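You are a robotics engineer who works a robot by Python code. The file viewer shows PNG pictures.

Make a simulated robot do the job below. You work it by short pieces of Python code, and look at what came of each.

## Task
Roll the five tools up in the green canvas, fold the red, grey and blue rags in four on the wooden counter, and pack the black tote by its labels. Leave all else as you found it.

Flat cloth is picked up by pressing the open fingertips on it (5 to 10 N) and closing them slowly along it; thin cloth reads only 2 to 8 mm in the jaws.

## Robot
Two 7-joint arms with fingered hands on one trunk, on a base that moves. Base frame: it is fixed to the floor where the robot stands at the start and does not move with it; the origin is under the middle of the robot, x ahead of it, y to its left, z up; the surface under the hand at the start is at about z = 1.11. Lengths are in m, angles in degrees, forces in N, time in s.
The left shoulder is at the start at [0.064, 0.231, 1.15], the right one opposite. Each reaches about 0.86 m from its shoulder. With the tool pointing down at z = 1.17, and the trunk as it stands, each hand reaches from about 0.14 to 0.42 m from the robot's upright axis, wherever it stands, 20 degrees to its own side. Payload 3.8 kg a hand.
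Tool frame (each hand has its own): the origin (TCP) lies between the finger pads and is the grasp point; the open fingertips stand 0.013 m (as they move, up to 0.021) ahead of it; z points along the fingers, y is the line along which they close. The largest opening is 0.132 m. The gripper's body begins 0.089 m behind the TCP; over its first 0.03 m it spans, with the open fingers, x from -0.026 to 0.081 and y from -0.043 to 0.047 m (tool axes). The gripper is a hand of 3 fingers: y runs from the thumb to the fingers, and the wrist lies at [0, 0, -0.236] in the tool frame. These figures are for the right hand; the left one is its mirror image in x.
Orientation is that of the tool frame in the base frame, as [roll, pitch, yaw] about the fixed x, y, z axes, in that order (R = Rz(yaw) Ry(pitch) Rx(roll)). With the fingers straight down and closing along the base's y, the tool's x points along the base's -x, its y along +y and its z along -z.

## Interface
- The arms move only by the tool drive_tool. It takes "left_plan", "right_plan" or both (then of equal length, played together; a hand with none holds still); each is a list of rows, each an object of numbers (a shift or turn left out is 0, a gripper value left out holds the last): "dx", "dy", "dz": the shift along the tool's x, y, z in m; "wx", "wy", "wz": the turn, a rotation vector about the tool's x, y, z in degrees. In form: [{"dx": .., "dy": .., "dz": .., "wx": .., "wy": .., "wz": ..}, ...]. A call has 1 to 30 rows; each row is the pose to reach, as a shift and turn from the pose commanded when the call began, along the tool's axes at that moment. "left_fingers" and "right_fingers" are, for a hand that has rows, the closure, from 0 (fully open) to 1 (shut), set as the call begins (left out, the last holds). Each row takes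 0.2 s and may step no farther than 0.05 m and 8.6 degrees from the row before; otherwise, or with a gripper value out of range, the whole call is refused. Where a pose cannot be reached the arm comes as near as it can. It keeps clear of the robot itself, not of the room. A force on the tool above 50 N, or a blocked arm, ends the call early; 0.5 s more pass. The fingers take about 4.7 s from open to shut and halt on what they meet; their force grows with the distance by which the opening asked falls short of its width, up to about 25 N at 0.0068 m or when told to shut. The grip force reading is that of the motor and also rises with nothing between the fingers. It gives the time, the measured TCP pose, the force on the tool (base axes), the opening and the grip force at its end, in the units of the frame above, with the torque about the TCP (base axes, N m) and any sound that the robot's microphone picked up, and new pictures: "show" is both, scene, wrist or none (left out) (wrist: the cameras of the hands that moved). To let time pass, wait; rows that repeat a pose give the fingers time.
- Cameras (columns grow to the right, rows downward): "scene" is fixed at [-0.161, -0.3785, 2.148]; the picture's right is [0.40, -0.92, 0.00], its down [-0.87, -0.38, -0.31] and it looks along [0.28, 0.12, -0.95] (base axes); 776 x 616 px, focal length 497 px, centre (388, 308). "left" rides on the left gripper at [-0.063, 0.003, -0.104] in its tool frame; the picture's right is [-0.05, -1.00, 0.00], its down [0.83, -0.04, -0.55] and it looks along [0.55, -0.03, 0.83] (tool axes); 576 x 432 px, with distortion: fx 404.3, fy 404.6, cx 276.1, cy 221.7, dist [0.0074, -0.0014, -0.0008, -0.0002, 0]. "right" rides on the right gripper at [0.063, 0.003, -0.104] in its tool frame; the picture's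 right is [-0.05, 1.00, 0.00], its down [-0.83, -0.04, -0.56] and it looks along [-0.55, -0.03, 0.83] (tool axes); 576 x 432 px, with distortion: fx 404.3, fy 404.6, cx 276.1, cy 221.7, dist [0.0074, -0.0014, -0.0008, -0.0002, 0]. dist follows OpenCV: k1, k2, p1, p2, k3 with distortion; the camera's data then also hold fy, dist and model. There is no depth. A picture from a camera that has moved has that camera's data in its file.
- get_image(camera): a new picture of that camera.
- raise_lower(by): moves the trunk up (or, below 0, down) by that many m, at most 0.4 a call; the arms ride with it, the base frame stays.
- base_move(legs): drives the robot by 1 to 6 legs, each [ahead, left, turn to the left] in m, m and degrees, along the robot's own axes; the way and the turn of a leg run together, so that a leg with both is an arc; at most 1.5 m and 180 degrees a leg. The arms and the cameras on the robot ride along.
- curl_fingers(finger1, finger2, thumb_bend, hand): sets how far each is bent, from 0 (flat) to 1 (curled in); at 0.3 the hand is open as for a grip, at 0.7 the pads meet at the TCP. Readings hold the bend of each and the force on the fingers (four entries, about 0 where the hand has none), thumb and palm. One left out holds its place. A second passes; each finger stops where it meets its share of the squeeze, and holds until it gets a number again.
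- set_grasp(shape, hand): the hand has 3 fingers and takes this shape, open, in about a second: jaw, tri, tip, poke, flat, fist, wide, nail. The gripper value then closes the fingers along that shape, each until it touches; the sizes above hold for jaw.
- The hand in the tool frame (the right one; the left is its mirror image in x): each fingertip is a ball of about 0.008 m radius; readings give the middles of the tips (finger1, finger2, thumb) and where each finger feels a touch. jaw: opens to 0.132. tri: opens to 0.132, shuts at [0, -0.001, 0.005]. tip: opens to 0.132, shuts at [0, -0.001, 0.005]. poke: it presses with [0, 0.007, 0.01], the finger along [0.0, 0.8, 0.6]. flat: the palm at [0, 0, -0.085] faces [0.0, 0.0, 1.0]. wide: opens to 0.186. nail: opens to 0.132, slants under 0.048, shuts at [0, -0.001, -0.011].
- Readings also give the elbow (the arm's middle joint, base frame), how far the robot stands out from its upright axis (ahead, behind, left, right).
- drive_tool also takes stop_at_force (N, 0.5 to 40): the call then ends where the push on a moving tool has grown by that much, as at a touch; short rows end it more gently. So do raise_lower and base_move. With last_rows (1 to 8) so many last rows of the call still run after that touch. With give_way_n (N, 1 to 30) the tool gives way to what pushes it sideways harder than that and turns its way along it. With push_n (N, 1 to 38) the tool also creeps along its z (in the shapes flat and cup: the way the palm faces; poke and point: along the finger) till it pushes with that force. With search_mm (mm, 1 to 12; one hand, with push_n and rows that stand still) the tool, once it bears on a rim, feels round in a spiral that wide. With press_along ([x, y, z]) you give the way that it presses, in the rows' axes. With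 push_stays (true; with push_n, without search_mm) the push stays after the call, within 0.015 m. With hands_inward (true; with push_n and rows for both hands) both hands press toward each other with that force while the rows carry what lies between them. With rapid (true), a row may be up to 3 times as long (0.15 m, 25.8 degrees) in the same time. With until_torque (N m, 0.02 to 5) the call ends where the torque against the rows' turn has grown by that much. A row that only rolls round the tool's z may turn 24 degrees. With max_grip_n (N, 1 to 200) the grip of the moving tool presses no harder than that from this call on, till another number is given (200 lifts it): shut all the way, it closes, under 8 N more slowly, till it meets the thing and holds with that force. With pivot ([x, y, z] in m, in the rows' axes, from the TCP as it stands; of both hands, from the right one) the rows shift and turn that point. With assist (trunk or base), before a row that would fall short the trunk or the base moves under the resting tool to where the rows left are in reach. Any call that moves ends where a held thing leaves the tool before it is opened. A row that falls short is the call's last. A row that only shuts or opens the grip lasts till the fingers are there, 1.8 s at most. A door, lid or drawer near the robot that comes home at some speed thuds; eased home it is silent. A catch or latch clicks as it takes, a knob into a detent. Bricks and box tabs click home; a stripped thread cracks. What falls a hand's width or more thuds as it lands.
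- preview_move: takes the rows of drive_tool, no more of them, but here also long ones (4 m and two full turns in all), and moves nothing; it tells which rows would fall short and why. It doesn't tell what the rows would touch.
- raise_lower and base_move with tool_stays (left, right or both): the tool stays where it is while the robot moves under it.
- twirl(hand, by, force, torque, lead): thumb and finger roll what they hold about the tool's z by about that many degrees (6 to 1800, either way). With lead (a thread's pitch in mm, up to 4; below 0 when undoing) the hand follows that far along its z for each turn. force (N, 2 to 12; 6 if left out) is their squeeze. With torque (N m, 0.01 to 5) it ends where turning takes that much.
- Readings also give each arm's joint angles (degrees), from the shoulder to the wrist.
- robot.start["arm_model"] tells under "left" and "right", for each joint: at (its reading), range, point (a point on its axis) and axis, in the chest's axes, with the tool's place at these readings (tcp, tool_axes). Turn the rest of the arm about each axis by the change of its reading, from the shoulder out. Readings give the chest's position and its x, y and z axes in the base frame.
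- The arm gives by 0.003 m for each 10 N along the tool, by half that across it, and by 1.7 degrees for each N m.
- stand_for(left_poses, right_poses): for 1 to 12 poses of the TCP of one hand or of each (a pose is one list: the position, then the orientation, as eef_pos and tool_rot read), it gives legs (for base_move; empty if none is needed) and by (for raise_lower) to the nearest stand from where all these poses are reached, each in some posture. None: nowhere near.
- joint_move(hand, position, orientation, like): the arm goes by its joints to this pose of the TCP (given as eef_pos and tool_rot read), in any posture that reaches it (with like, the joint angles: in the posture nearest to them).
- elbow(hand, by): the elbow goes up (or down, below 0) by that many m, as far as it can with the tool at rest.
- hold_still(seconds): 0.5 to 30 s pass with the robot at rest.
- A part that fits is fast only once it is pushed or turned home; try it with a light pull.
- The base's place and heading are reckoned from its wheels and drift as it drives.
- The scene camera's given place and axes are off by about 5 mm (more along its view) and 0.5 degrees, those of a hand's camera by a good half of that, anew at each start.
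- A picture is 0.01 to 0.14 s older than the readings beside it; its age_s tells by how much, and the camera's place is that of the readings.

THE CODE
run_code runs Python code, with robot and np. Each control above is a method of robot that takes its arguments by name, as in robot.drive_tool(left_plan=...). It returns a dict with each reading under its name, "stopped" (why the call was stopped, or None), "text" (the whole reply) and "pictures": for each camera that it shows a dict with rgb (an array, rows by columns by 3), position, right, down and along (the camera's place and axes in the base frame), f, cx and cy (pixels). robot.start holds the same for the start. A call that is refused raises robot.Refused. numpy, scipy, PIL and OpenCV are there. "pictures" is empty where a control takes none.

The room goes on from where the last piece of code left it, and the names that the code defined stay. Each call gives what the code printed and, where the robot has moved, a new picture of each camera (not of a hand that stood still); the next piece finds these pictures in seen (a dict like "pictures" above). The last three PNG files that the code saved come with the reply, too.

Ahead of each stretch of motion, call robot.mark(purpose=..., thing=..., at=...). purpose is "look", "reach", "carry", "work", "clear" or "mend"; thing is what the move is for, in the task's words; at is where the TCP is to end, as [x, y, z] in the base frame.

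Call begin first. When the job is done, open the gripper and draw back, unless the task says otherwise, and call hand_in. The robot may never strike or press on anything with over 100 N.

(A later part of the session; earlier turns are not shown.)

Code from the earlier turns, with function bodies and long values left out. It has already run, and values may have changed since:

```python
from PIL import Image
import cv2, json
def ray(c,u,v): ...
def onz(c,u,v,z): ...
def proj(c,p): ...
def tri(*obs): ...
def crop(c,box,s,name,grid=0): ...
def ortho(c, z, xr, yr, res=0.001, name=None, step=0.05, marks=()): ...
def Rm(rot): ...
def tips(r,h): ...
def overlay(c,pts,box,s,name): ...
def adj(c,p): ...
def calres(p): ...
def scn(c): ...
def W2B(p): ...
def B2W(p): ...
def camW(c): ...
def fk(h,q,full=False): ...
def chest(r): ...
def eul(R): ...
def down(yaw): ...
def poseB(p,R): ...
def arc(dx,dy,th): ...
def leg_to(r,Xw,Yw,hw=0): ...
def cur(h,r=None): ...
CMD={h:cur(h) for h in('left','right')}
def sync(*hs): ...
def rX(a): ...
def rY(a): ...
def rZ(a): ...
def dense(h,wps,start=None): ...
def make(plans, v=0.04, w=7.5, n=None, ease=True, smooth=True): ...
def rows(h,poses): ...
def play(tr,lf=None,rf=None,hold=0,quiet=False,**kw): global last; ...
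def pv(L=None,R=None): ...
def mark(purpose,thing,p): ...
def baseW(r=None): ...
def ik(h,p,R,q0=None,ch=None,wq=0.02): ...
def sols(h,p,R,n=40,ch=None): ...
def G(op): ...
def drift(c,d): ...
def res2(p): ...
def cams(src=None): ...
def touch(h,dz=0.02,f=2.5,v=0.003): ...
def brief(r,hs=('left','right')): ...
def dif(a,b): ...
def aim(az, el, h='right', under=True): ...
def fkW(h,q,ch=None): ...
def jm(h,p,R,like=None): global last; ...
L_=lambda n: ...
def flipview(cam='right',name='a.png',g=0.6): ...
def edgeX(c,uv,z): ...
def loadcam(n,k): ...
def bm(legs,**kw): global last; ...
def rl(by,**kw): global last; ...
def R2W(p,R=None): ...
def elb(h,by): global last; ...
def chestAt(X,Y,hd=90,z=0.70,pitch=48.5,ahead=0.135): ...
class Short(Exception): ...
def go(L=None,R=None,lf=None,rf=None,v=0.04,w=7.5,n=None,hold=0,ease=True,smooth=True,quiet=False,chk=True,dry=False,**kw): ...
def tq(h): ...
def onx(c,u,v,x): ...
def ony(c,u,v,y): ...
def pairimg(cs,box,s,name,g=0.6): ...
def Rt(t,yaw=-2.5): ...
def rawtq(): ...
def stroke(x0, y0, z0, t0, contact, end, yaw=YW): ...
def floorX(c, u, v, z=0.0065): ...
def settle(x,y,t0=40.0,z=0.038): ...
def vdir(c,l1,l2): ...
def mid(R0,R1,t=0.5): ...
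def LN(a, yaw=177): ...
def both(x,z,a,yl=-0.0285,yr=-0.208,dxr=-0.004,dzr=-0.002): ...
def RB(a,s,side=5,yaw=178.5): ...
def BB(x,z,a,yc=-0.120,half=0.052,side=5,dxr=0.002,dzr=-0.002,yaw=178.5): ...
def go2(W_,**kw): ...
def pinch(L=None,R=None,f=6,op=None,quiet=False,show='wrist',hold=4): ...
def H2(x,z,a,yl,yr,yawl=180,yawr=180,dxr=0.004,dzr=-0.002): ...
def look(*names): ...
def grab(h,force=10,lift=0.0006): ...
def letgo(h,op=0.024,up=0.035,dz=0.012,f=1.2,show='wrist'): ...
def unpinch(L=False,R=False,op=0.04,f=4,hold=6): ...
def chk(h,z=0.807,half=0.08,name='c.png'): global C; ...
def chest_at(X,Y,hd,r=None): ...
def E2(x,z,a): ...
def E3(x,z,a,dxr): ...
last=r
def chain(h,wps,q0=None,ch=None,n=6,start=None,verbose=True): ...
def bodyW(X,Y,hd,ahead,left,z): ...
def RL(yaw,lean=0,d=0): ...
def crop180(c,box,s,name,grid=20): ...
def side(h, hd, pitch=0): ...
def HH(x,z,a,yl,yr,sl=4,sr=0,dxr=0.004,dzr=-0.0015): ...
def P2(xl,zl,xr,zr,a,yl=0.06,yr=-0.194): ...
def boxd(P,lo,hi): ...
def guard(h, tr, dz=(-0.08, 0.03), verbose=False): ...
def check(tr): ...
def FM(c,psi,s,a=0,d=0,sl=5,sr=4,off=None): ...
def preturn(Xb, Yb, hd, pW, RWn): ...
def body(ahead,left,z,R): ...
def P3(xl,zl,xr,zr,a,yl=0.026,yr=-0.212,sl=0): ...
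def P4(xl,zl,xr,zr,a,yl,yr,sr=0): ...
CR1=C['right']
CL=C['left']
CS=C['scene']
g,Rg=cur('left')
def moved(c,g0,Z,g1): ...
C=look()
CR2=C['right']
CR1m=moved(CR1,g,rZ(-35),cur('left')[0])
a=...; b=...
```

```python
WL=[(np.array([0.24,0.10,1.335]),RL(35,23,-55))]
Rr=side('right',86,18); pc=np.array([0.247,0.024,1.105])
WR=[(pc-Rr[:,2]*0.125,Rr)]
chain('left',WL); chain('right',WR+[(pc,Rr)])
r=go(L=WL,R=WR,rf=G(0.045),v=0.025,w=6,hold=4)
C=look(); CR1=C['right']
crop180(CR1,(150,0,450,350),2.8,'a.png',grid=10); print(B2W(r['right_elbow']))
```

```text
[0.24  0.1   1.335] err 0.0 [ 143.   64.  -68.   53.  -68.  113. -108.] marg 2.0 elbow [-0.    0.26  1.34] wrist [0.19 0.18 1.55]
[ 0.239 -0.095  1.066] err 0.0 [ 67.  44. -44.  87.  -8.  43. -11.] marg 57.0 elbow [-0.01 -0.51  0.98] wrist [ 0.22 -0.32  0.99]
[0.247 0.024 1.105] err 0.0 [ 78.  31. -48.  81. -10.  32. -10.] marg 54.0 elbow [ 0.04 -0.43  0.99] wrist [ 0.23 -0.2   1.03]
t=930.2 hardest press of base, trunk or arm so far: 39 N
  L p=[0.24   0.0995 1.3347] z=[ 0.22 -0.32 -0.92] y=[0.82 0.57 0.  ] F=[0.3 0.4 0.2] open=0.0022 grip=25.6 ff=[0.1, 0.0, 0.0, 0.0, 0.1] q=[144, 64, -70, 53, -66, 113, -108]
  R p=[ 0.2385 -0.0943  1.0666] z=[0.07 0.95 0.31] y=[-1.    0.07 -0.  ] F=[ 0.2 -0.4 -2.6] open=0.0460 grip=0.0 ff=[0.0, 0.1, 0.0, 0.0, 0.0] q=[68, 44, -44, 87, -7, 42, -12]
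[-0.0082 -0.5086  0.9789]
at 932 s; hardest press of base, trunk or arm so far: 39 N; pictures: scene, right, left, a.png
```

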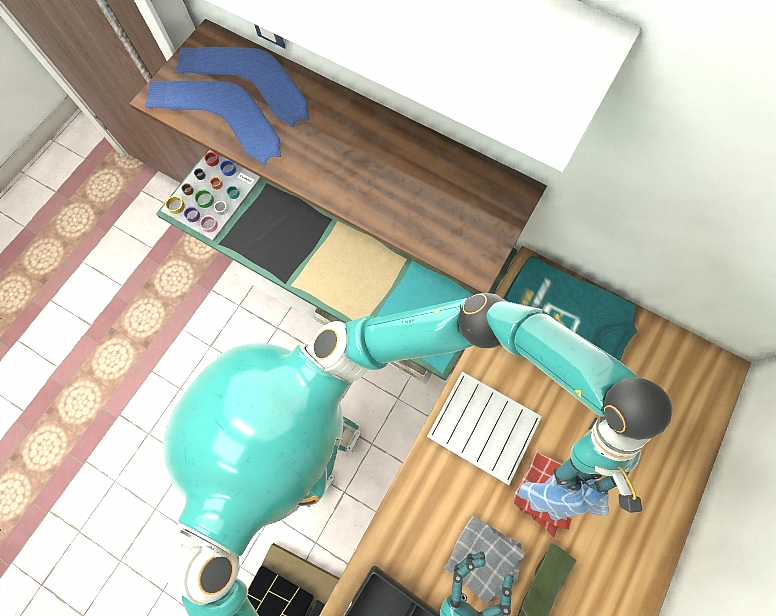

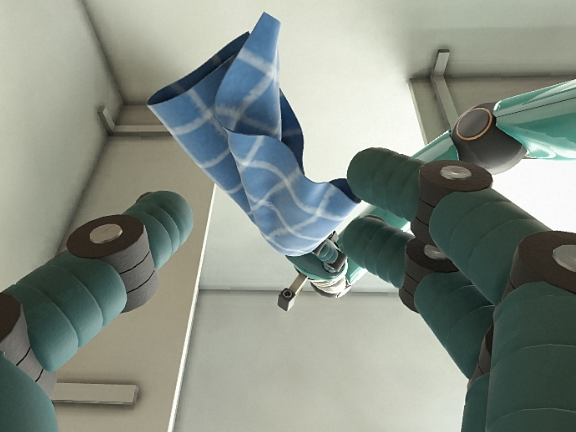

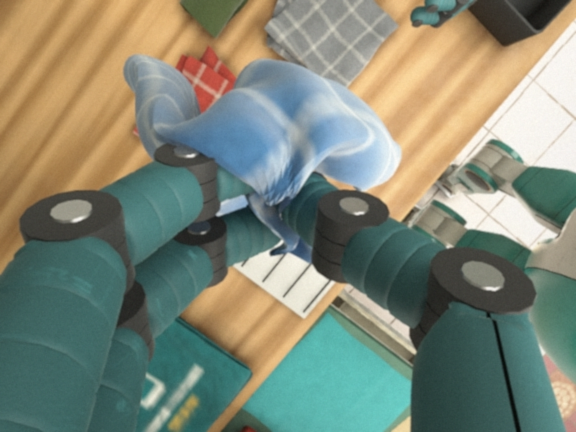

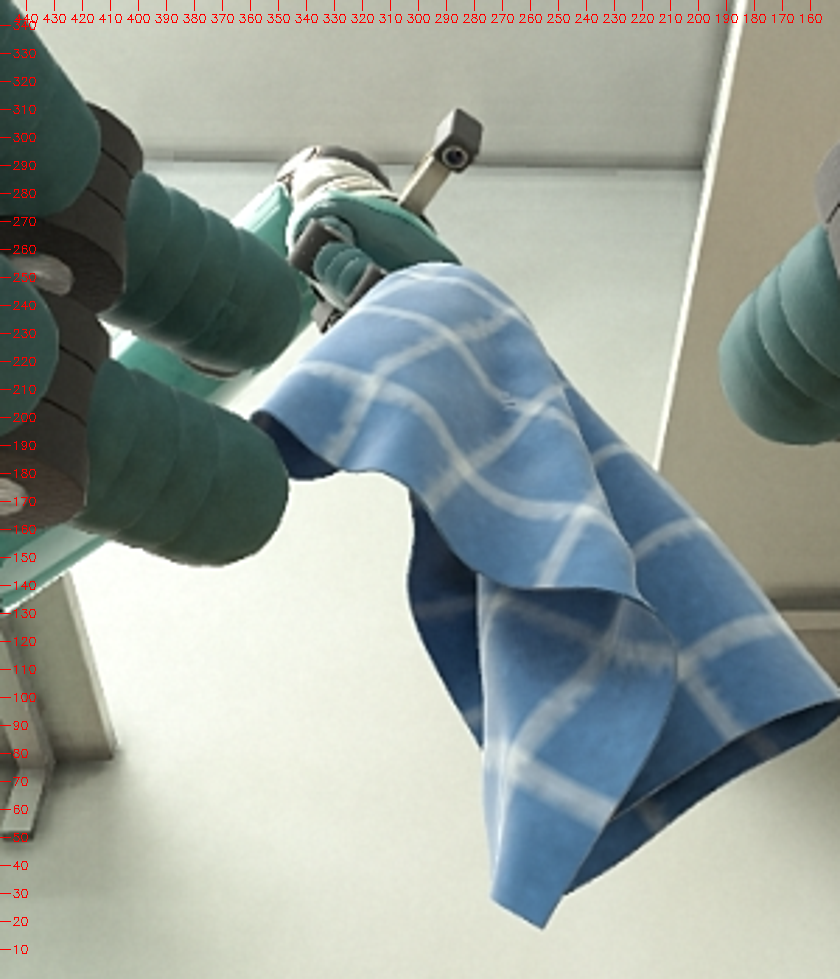

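```python
g=cur('left')[0]; o,d=ray(CR1,255,17)
for t in (0.22,0.25,0.28,0.31): P=o+d*t; print(t,P.round(3),np.linalg.norm(P-g).round(3))
pc=o+d*0.26+[0,0,0.018]; Rr=side('right',100,18)
r=go(R=[(pc-Rr[:,2]*0.065,Rr)],rf=G(0.042),v=0.025,w=5,hold=1)
CR3=look('right')['right']
crop180(CR3,(150,0,450,300),3,'a.png',grid=10); print(B2W(r['right_elbow']))
```

```text
0.22 [0.255 0.024 1.067] 0.279
0.25 [0.258 0.052 1.079] 0.26
0.28 [0.262 0.079 1.092] 0.245
0.31 [0.265 0.106 1.104] 0.232
t=933.2 hardest press of base, trunk or arm so far: 39 N
  R p=[0.2697 0.0002 1.0815] z=[-0.17  0.93  0.31] y=[-0.98 -0.18 -0.  ] F=[ 0.1  0.2 -2.6] open=0.0405 grip=0.0 ff=[0.0, 0.0, 0.0, 0.0, 0.0] q=[86, 25, -50, 53, -9, 64, -8]
[ 0.0573 -0.3808  1.0181]
at 933 s; hardest press of base, trunk or arm so far: 39 N; pictures: scene, right, a.png
```

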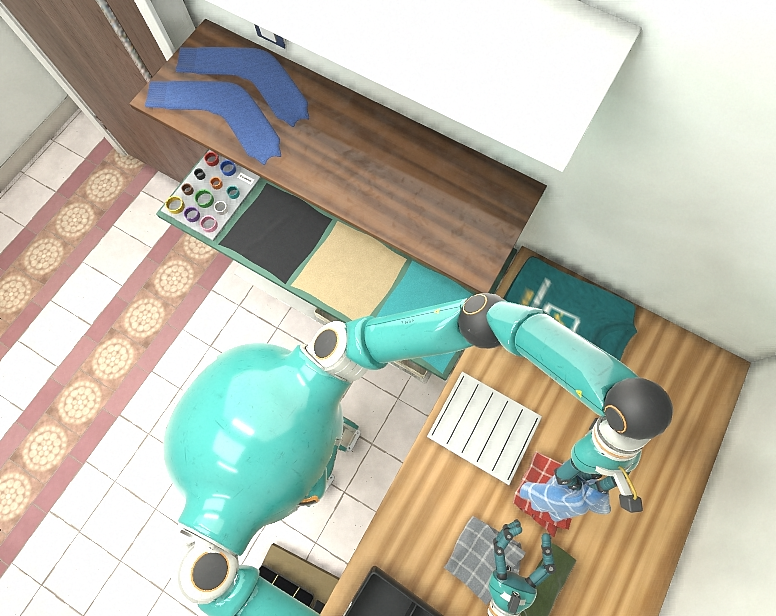

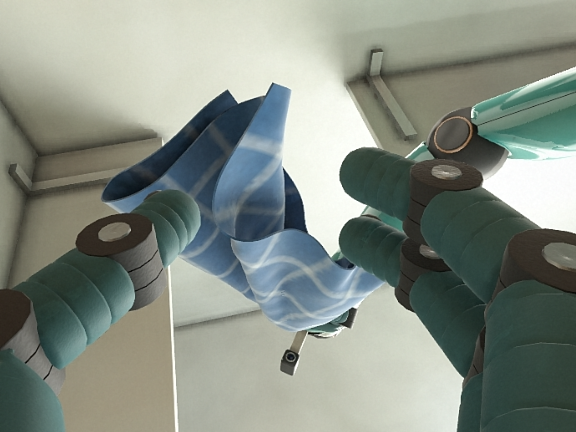

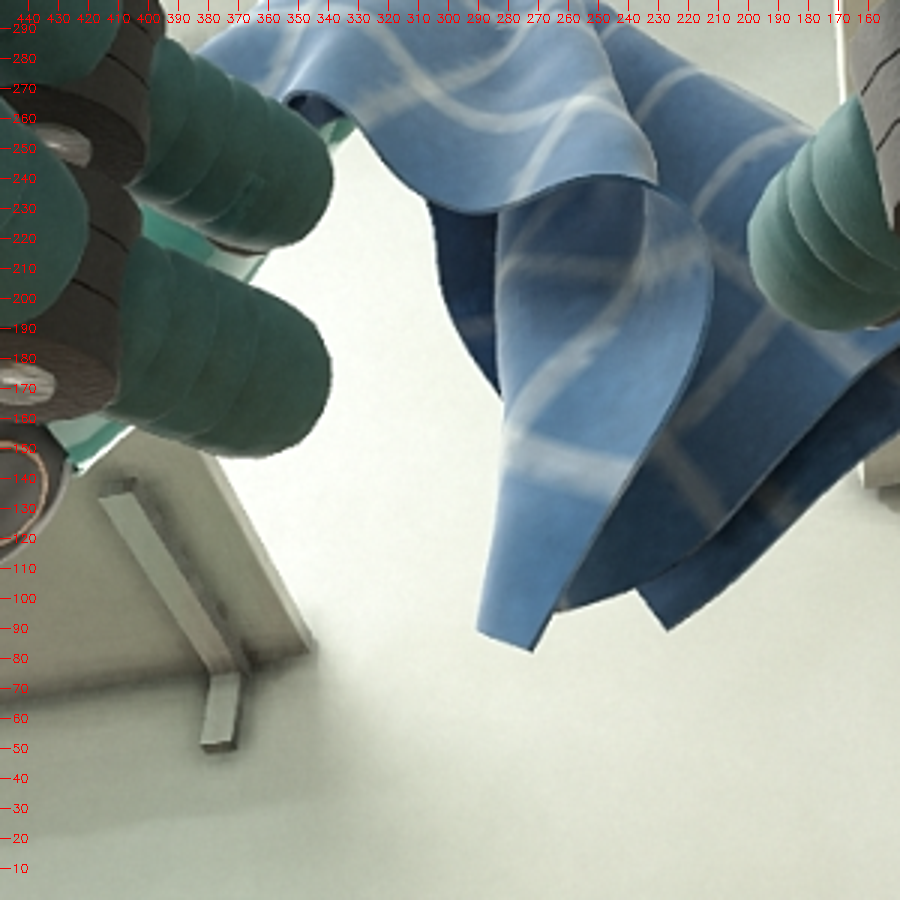

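```python
p,Rr_=cur('right')
for nm,a,b in [('tip',(255.5,17),(271.5,82)),('stripe on near edge',(232,58),(242.5,138)),('cross',(267,78),(280,153)),('stripe2',(208.5,113),(212.5,213))]:
    P,e=tri((CR1,*a),(CR3,*b)); print(nm,P.round(4),round(e[0],4),(Rr_.T@(P-p)).round(4))
```

```text
tip [0.2589 0.0653 1.0845] 0.0014 [ 0.0178 -0.0009  0.0636]
stripe on near edge [0.2745 0.0597 1.1062] 0.0018 [-0.0054 -0.0153  0.0626]
cross [0.2557 0.072  1.1288] 0.0009 [-0.0221  0.001   0.0843]
stripe2 [0.2945 0.0515 1.1417] 0.0012 [-0.0427 -0.0336  0.0626]
at 933 s; hardest press of base, trunk or arm so far: 39 N; pictures: none, as the robot has not moved
```

```python
tipc=p+Rr_@np.array([-0.001,-0.001,0.077]); Rr=side('right',112,20); pg=tipc-Rr[:,2]*0.006
r=go(R=[(pg-Rr[:,2]*0.035,Rr),(pg,Rr)],rf=G(0.04),v=0.018,w=4,show='wrist',quiet=True)
Image.fromarray(r['pictures']['right']['rgb']).rotate(180).save('a.png')
r=go(R=[None],n=1,hold=5,rf=1.0,max_grip_n=200,show='wrist'); print(last['right_fingertips'],B2W(r['right_elbow']))
```

```text
PREVIEW (7 rows): right hand would fall short: row 4, 5, 6, 7 (row 4: the arm is stretched; short by 0.011 m and 3.0 degrees; the last pose is in reach with the trunk moved by -0.05 m; with assist the robot looks for a place from which the rows are in reach)
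Traceback (most recent call last):
  File "code323", line 3, in <module>
    r=go(R=[(pg-Rr[:,2]*0.035,Rr),(pg,Rr)],rf=G(0.04),v=0.018,w=4,show='wrist',quiet=True)
  File "code65", line 15, in go
    if chk and len(next(iter(tr.values())))>2 and not check(tr): raise Short()
                                                                 ^^^^^^^^^^^^^
Short
at 933 s; hardest press of base, trunk or arm so far: 39 N; pictures: scene
```

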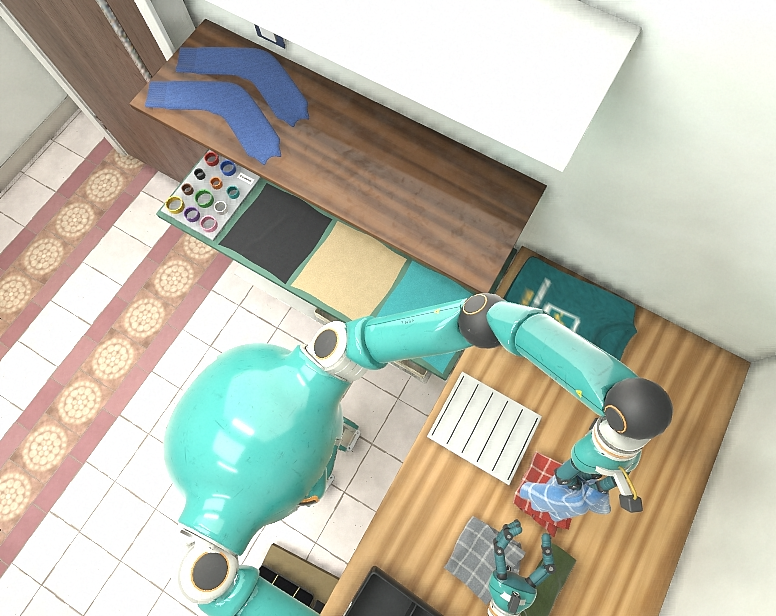

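```python
sh=np.array([-0.04,-0.035,0]); pg2=pg+sh
r=go(L=[CMD['left'][0]+sh],R=[(pg2-Rr[:,2]*0.045,Rr)],rf=G(0.04),v=0.015,w=4,hold=3,quiet=True)
r=go(R=[(pg2,Rr)],v=0.018,show='wrist',quiet=True)
Image.fromarray(r['pictures']['right']['rgb']).rotate(180).save('a.png')
r=go(R=[None],n=1,hold=5,rf=1.0,max_grip_n=200,show='wrist'); print(last['right_fingertips'],B2W(r['right_elbow']))
```

```text
t=940.0 hardest press of base, trunk or arm so far: 39 N
  R p=[0.2198 0.032  1.1042] z=[-0.35  0.87  0.34] y=[-0.93 -0.38  0.  ] F=[-0.   0.1 -2.4] open=0.0000 grip=24.9 ff=[0.0, 0.0, 0.0, 0.0, 0.0] q=[89, 20, -51, 52, -8, 71, -5]
[[0.0119, 0.0029, 0.0053], [-0.0131, 0.0019, 0.006], [-0.0003, -0.0059, 0.0039]] [ 0.0615 -0.3502  1.027 ]
at 940 s; hardest press of base, trunk or arm so far: 39 N; pictures: scene, right, left, a.png
```

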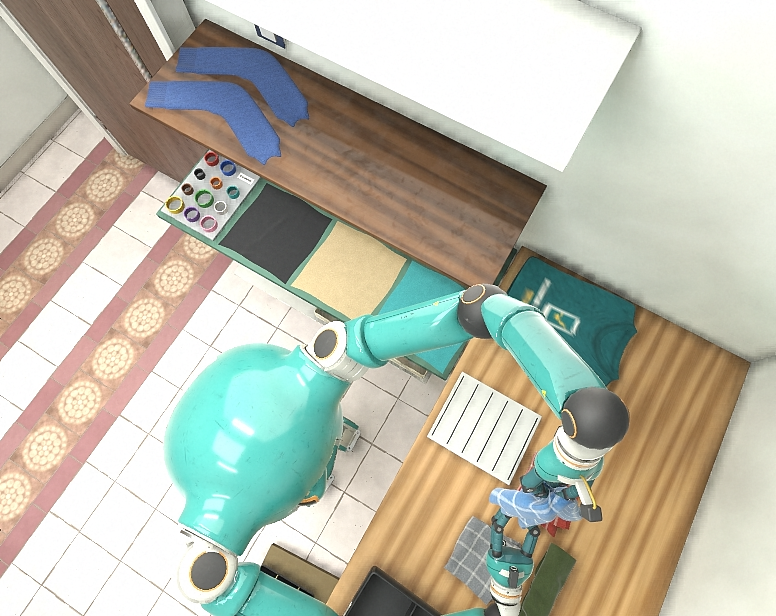

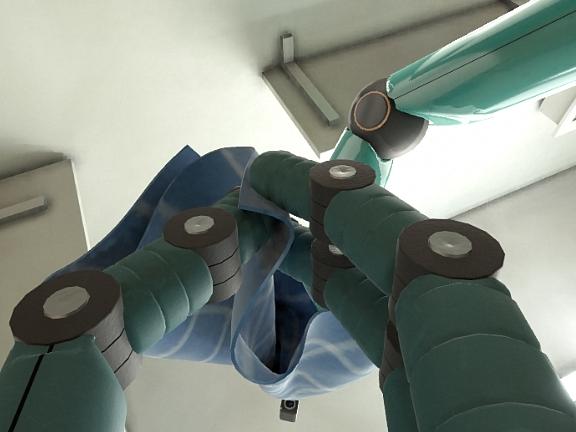

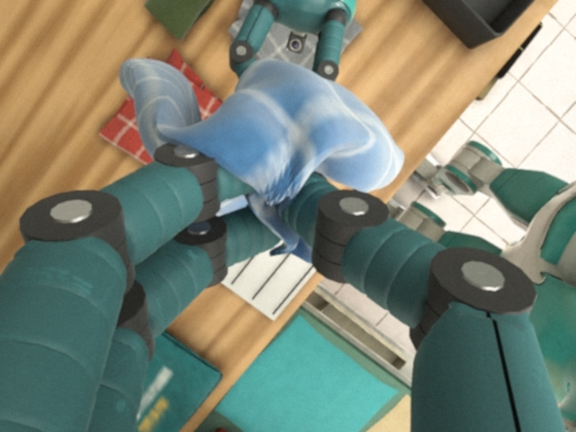

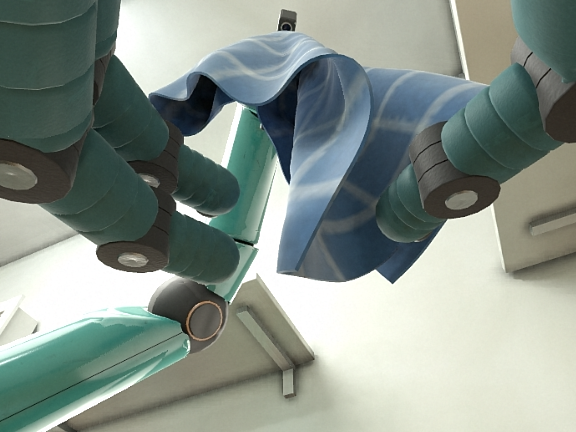

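```python
mark('work','blue rag',[0.30,-0.25,1.30])
WL=[(np.array([0.215,0.06,1.28]),RL(65,20,-45)),(np.array([0.235,0.03,1.205]),RL(100,18,-35))]
WR=[(np.array([0.255,-0.055,1.11]),side('right',98,-18)),(np.array([0.28,-0.155,1.17]),side('right',75,-55))]
r=go(L=WL,R=WR,v=0.03,w=7)
print(B2W(r['right_elbow']),B2W(r['left_elbow']))
if not r['bad']:
    r=go(L=[(np.array([0.235,0.025,1.19]),RL(112,16,-35))],R=[(np.array([0.285,-0.18,1.20]),side('right',66,-62))],n=5,ease=False,lf=G(0.06),quiet=True,show='wrist')
```

```text
t=943.2 hardest press of base, trunk or arm so far: 39 N
  L p=[0.2352 0.0291 1.2042] z=[ 0.25 -0.17 -0.95] y=[-0.15  0.96 -0.22] F=[0.3 0.2 0.1] open=0.0022 grip=24.8 ff=[0.0, 0.0, 0.1, 0.0, 0.0] q=[138, 68, -79, 86, -67, 94, -25]
  R p=[ 0.2802 -0.1547  1.1703] z=[ 0.15  0.55 -0.82] y=[-0.97  0.26 -0.  ] F=[ 0.4  1.  -2.3] open=0.0000 grip=24.5 ff=[0.0, 0.0, 0.0, 0.0, 0.0] q=[135, 55, -91, 71, -44, 70, 56]
[ 0.0118 -0.4629  1.3009] [0.0007 0.2832 1.312 ]
at 946 s; hardest press of base, trunk or arm so far: 39 N; pictures: scene, right, left
```

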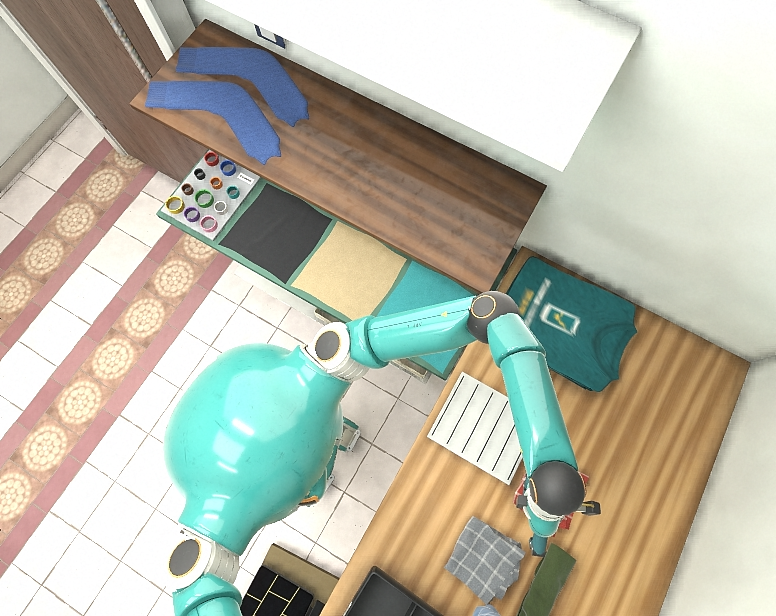

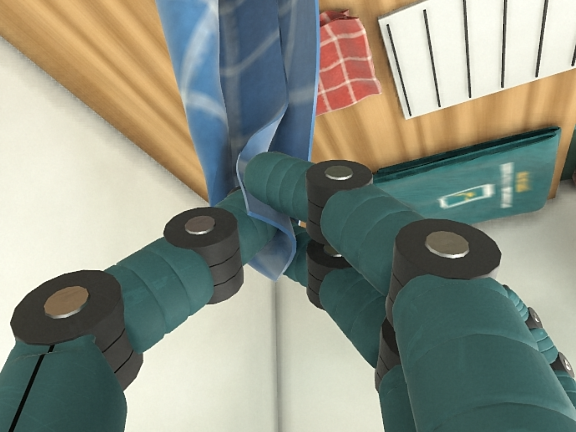

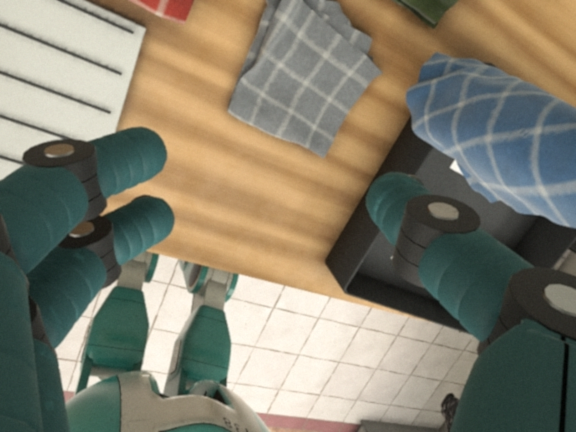

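```python
WL=[(np.array([0.22,-0.02,1.16]),RL(175,38,-35)),(np.array([0.19,-0.125,1.10]),side('left',-44,-15))]
WR=[(np.array([0.295,-0.24,1.28]),RL(165,22,30)),(np.array([0.30,-0.27,1.305]),RL(170,20,10))]
mark('reach','blue rag',[0.27,-0.22,1.07])
r=go(L=WL,R=WR,v=0.03,w=7.5,hold=4)
print(B2W(r['right_elbow']),B2W(r['left_elbow']))
C=look(); CL1=C['left']; CR=C['right']
crop180(CL1,(100,0,476,432),2.3,'a.png')
```

```text
t=951.7 hardest press of base, trunk or arm so far: 39 N
  L p=[ 0.1903 -0.1252  1.1   ] z=[ 0.69 -0.67 -0.26] y=[-0.7  -0.72 -0.  ] F=[-0.   0.4  0.3] open=0.0600 grip=0.0 ff=[0.0, 0.1, 0.0, 0.0, 0.1] q=[99, 70, -66, 140, -155, 52, 169]
  R p=[ 0.3003 -0.27    1.3049] z=[ 0.34  0.06 -0.94] y=[-0.93  0.18 -0.32] F=[ 0.   0.5 -2.3] open=0.0000 grip=24.7 ff=[0.1, 0.1, 0.0, 0.0, 0.1] q=[153, 43, -101, 39, -60, 99, 36]
[-0.0149 -0.3822  1.3709] [0.024  0.3321 1.1651]
at 953 s; hardest press of base, trunk or arm so far: 39 N; pictures: scene, right, left, a.png
```

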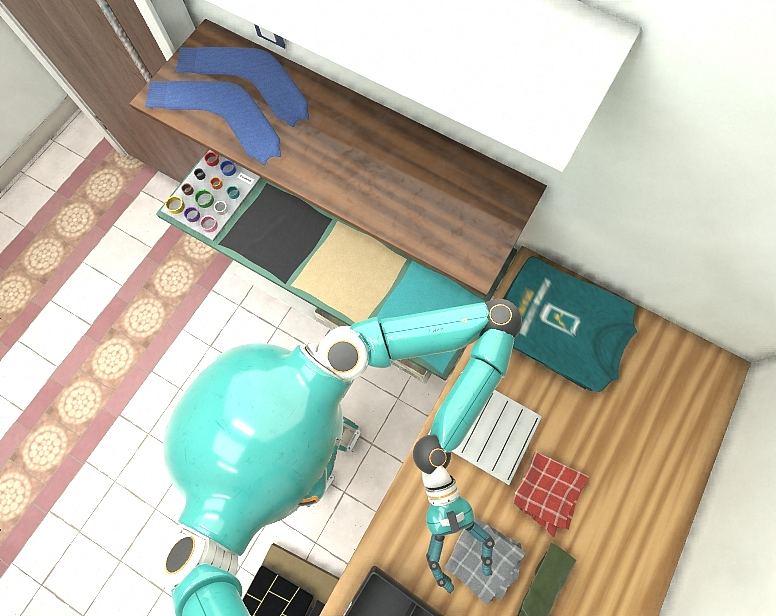

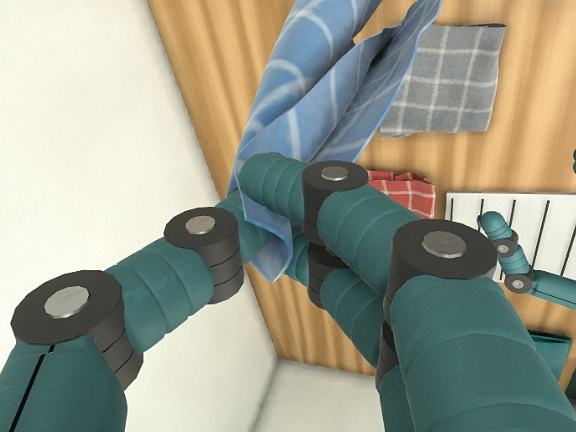

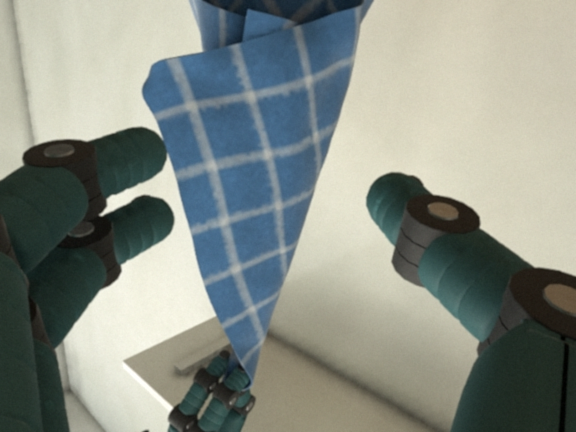

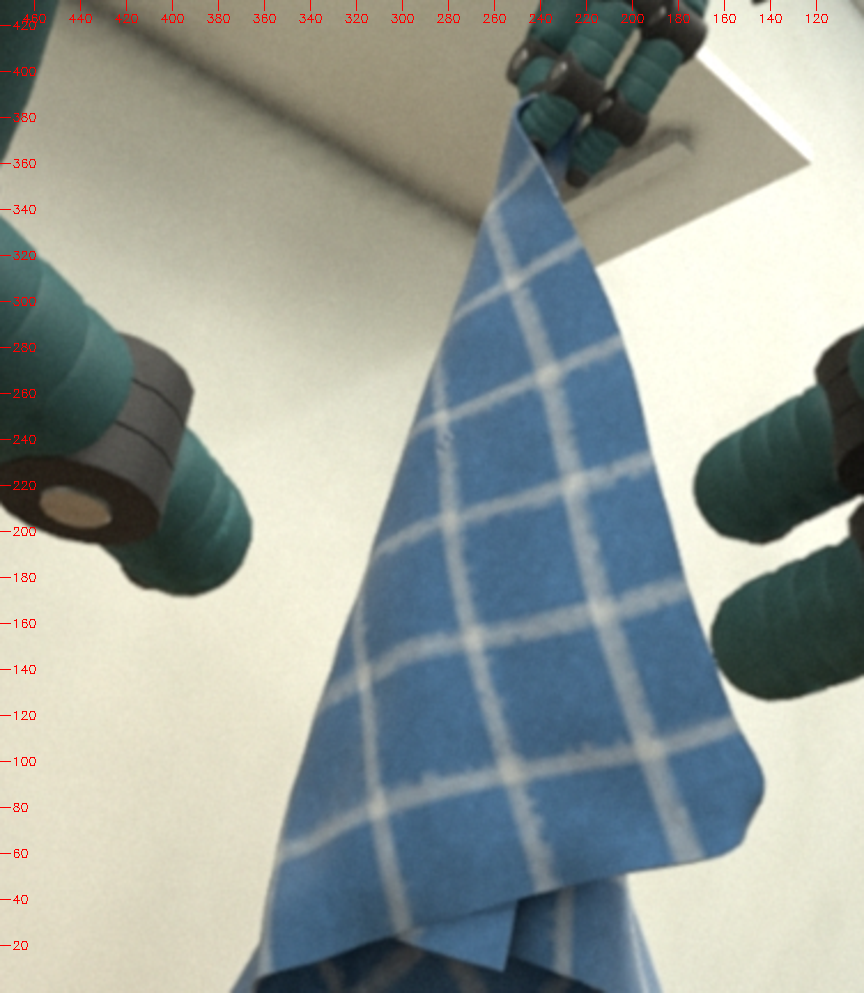

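```python
import inspect
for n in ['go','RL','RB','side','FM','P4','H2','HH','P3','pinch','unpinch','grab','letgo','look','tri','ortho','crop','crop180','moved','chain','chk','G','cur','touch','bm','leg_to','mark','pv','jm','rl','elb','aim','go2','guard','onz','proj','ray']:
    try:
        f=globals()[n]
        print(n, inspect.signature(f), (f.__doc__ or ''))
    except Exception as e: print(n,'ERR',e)
print(cur('left'),cur('right'))
print(baseW() if True else '')
```

```text
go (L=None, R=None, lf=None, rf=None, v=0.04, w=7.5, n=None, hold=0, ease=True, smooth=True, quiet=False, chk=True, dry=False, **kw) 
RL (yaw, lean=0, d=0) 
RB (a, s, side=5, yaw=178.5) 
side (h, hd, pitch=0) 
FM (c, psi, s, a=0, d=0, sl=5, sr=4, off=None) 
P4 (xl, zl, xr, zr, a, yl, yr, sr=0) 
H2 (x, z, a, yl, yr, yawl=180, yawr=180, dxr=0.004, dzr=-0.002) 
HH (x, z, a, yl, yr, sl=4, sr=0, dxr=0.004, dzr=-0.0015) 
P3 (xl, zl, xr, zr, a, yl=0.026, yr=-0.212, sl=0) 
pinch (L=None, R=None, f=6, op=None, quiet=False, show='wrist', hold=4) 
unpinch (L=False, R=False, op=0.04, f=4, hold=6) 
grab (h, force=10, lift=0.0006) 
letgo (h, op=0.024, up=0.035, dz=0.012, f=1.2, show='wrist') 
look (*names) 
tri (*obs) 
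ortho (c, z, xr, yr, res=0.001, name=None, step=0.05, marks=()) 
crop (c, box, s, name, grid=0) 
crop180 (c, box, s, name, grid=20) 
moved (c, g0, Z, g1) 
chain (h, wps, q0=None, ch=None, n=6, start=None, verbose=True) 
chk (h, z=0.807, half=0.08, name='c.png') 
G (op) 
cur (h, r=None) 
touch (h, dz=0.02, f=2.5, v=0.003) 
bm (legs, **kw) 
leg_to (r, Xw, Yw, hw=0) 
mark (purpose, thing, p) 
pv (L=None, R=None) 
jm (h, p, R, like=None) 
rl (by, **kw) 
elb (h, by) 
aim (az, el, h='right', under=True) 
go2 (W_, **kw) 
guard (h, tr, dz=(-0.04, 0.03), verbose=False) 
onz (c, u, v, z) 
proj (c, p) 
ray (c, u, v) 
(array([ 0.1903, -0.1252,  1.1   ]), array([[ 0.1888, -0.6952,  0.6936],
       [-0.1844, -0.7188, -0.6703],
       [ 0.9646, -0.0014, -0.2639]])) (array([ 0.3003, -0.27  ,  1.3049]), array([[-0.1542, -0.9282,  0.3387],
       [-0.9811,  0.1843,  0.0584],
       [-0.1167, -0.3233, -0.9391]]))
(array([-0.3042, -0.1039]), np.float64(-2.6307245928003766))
at 953 s; hardest press of base, trunk or arm so far: 39 N; pictures: none, as the robot has not moved
```

```python
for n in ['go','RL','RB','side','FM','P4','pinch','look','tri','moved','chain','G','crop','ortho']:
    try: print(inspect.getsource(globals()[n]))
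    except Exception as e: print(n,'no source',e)
r=look('left','right','scene')
print(type(r))
print(cams.keys())
```

```text
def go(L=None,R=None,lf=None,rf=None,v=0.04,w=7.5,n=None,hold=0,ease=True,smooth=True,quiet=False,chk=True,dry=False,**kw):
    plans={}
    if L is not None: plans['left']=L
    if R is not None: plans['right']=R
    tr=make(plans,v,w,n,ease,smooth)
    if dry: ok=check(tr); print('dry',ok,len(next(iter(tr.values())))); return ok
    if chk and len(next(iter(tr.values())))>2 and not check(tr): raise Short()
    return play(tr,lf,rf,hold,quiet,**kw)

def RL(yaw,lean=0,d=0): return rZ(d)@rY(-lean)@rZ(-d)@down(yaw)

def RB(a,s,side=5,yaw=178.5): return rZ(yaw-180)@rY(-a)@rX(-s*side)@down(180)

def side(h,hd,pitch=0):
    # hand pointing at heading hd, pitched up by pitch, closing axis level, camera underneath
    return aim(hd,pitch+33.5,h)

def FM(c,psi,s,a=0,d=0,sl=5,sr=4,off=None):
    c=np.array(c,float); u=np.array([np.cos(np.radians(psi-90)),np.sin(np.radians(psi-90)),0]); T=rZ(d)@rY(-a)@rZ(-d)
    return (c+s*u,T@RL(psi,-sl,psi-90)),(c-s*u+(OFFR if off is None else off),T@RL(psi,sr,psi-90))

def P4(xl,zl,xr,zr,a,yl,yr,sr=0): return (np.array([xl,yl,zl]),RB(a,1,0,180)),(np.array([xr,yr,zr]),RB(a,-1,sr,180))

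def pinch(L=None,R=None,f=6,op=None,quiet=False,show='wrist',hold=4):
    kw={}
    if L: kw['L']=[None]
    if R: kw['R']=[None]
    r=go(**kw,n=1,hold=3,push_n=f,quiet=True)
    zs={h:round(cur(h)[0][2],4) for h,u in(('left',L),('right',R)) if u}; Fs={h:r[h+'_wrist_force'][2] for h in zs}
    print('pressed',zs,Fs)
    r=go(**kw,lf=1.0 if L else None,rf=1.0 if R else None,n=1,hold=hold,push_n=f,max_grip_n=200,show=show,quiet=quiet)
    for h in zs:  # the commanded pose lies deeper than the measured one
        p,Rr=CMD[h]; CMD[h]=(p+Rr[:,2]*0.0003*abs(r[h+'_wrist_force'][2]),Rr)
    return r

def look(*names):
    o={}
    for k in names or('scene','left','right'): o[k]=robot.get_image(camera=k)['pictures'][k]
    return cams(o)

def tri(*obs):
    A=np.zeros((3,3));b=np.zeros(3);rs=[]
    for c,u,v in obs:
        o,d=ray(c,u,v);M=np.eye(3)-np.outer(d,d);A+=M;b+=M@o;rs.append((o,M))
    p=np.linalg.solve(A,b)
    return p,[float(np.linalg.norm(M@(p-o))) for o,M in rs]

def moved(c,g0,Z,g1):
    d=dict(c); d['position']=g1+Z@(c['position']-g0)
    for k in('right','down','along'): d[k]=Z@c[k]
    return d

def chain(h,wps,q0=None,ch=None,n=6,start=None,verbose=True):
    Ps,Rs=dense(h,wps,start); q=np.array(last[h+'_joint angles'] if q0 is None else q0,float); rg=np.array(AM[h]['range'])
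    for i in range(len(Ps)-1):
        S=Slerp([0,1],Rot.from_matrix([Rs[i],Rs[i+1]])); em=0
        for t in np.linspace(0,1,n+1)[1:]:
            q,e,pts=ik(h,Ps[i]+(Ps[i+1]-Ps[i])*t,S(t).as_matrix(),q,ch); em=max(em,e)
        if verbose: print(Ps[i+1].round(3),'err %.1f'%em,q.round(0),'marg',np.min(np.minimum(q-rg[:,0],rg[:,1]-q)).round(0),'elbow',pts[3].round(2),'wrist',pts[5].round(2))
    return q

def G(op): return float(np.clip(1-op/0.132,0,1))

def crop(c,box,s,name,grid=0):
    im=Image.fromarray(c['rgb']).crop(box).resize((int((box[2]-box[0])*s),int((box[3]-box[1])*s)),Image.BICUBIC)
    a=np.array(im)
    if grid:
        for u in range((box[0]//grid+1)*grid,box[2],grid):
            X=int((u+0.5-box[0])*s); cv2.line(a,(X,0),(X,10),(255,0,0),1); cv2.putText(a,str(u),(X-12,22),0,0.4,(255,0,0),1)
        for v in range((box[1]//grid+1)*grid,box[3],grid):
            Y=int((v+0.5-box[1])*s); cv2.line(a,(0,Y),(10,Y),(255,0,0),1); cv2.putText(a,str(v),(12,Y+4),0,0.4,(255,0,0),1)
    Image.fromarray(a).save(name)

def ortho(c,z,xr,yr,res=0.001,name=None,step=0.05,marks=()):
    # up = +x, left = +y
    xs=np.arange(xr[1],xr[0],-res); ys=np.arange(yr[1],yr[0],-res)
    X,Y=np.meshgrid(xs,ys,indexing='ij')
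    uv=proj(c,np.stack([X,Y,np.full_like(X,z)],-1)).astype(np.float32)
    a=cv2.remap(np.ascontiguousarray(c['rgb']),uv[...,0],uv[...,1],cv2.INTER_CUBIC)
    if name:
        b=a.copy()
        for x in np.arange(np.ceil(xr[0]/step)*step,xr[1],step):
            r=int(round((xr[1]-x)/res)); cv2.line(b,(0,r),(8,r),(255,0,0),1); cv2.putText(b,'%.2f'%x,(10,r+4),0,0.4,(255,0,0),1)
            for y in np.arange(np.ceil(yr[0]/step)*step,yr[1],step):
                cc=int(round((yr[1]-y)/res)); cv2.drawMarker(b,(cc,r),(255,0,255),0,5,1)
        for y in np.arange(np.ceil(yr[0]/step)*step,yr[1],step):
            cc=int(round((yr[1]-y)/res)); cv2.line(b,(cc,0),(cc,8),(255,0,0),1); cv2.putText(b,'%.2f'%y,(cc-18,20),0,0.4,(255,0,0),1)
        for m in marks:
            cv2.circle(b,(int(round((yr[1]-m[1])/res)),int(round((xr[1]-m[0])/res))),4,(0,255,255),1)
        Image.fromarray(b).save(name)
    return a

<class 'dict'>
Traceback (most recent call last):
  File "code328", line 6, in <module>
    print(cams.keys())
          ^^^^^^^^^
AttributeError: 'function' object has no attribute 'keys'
at 954 s; hardest press of base, trunk or arm so far: 39 N; pictures: none, as the robot has not moved
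```

```python
C=r
Image.fromarray(C['left']['rgb']).save('l.png');Image.fromarray(C['right']['rgb']).save('r.png');Image.fromarray(C['scene']['rgb']).save('s.png')
```

```text
at 954 s; hardest press of base, trunk or arm so far: 39 N; pictures: l.png, r.png, s.png
```

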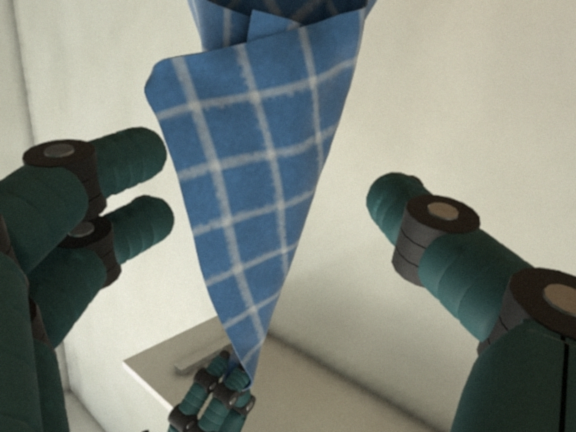

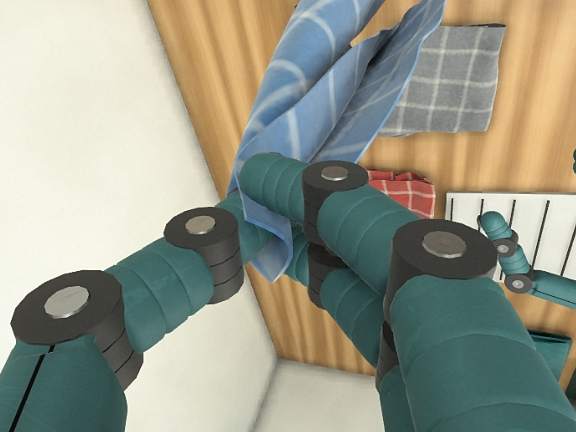

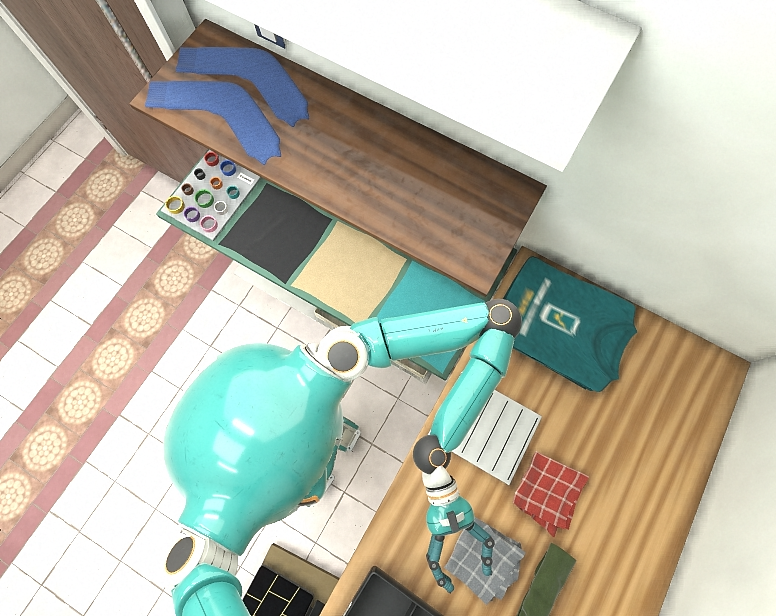

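```python
CL=C['left'];CRr=C['right']
g0=cur('right')[0]
for uv in [(146,88),(158,62),(367,10)]:
    o,d=ray(CL,*uv)
    for t in np.arange(0.16,0.34,0.02):
        p=o+d*t; print(uv,round(t,2),p.round(3),'dist %.3f'%np.linalg.norm(p-g0),proj(CRr,p).round(0))
print(proj(CL,g0))
for yaw,lean,d in [(80,20,10),(80,10,0),(70,20,10)]:
    print(yaw,lean,d)
    chain('right',[(np.array([0.32,-0.25,1.305]),RL(yaw,lean,d))])
crop(CL,(100,0,400,200),3,'a.png',20)
```

```text
(146, 88) 0.16 [ 0.184 -0.185  1.07 ] dist 0.276 [557. 102.]
(146, 88) 0.18 [ 0.194 -0.202  1.07 ] dist 0.266 [544.  80.]
(146, 88) 0.2 [ 0.204 -0.219  1.071] dist 0.258 [531.  57.]
(146, 88) 0.22 [ 0.214 -0.237  1.071] dist 0.252 [517.  33.]
(146, 88) 0.24 [ 0.224 -0.254  1.071] dist 0.246 [503.   8.]
(146, 88) 0.26 [ 0.234 -0.271  1.072] dist 0.243 [487. -19.]
(146, 88) 0.28 [ 0.244 -0.289  1.072] dist 0.240 [472. -47.]
(146, 88) 0.3 [ 0.254 -0.306  1.072] dist 0.240 [455. -76.]
(146, 88) 0.32 [ 0.263 -0.324  1.073] dist 0.241 [ 437. -107.]
(158, 62) 0.16 [ 0.188 -0.182  1.061] dist 0.283 [548. 100.]
(158, 62) 0.18 [ 0.198 -0.199  1.06 ] dist 0.274 [534.  79.]
(158, 62) 0.2 [ 0.209 -0.216  1.059] dist 0.267 [520.  57.]
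(158, 62) 0.22 [ 0.219 -0.233  1.059] dist 0.262 [506.  34.]
(158, 62) 0.24 [ 0.229 -0.251  1.058] dist 0.258 [491.  10.]
(158, 62) 0.26 [ 0.24  -0.268  1.057] dist 0.255 [476. -15.]
(158, 62) 0.28 [ 0.25  -0.285  1.056] dist 0.254 [459. -41.]
(158, 62) 0.3 [ 0.261 -0.302  1.056] dist 0.254 [443. -68.]
(158, 62) 0.32 [ 0.271 -0.319  1.055] dist 0.256 [425. -96.]
(367, 10) 0.16 [ 0.238 -0.13   1.041] dist 0.305 [469. 151.]
(367, 10) 0.18 [ 0.254 -0.141  1.038] dist 0.300 [449. 140.]
(367, 10) 0.2 [ 0.271 -0.151  1.034] dist 0.297 [430. 129.]
(367, 10) 0.22 [ 0.288 -0.162  1.031] dist 0.295 [410. 119.]
(367, 10) 0.24 [ 0.305 -0.172  1.028] dist 0.294 [391. 108.]
(367, 10) 0.26 [ 0.321 -0.183  1.025] dist 0.294 [373.  98.]
(367, 10) 0.28 [ 0.338 -0.194  1.021] dist 0.296 [354.  87.]
(367, 10) 0.3 [ 0.355 -0.204  1.018] dist 0.299 [336.  77.]
(367, 10) 0.32 [ 0.371 -0.215  1.015] dist 0.304 [318.  67.]
[230.5146 369.6273]
80 20 10
[ 0.32  -0.25   1.305] err 0.0 [ 151.   31. -108.   18.  -55.  102.  117.] marg 13.0 elbow [ 0.   -0.32  1.35] wrist [ 0.24 -0.26  1.53]
80 10 0
[ 0.32  -0.25   1.305] err 23.4 [148.  27. -91.  11. -72. 109. 115.] marg 6.0 elbow [ 0.01 -0.3   1.34] wrist [ 0.24 -0.26  1.52]
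70 20 10
[ 0.32  -0.25   1.305] err 0.0 [ 151.   31. -108.   18.  -54.  102.  127.] marg 13.0 elbow [ 0.   -0.32  1.35] wrist [ 0.24 -0.26  1.53]
at 954 s; hardest press of base, trunk or arm so far: 39 N; pictures: a.png
```

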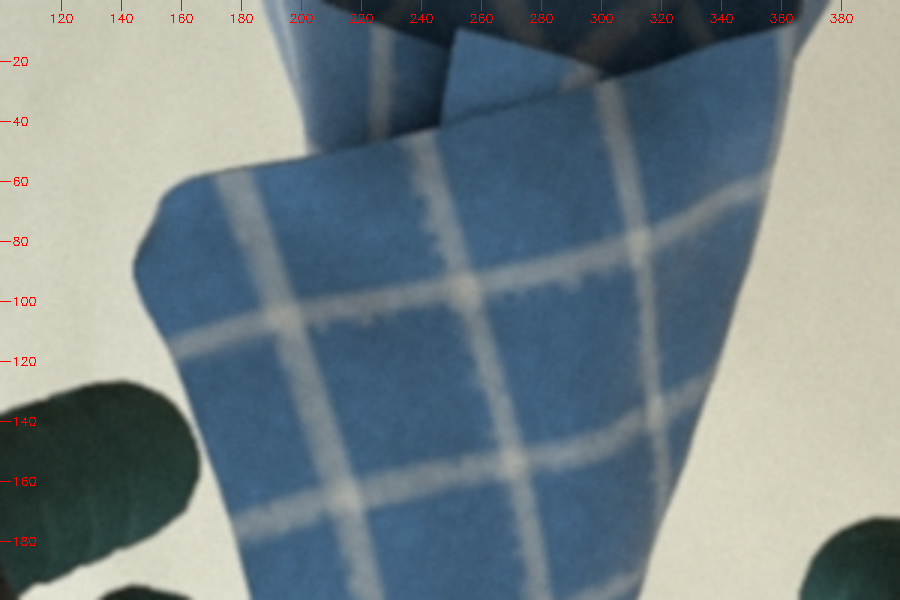

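```python
mark('reach','blue rag second corner',[0.28,-0.2,1.07])
r=go(R=[(np.array([0.30,-0.262,1.31]),RL(80,20,10))],w=6,hold=6)
C=look('left','right');CL2=C['left'];CR2=C['right']
Image.fromarray(CL2['rgb']).save('l.png');Image.fromarray(CR2['rgb']).save('r.png')
```

```text
t=958.4 hardest press of base, trunk or arm so far: 39 N
  R p=[ 0.3002 -0.2619  1.3104] z=[ 0.34  0.06 -0.94] y=[0.15 0.98 0.11] F=[ 0.1  0.2 -2.4] open=0.0000 grip=24.7 ff=[0.1, 0.1, 0.0, 0.1, 0.0] q=[155, 40, -107, 35, -55, 99, 124]
at 958 s; hardest press of base, trunk or arm so far: 39 N; pictures: scene, right, l.png, r.png
```

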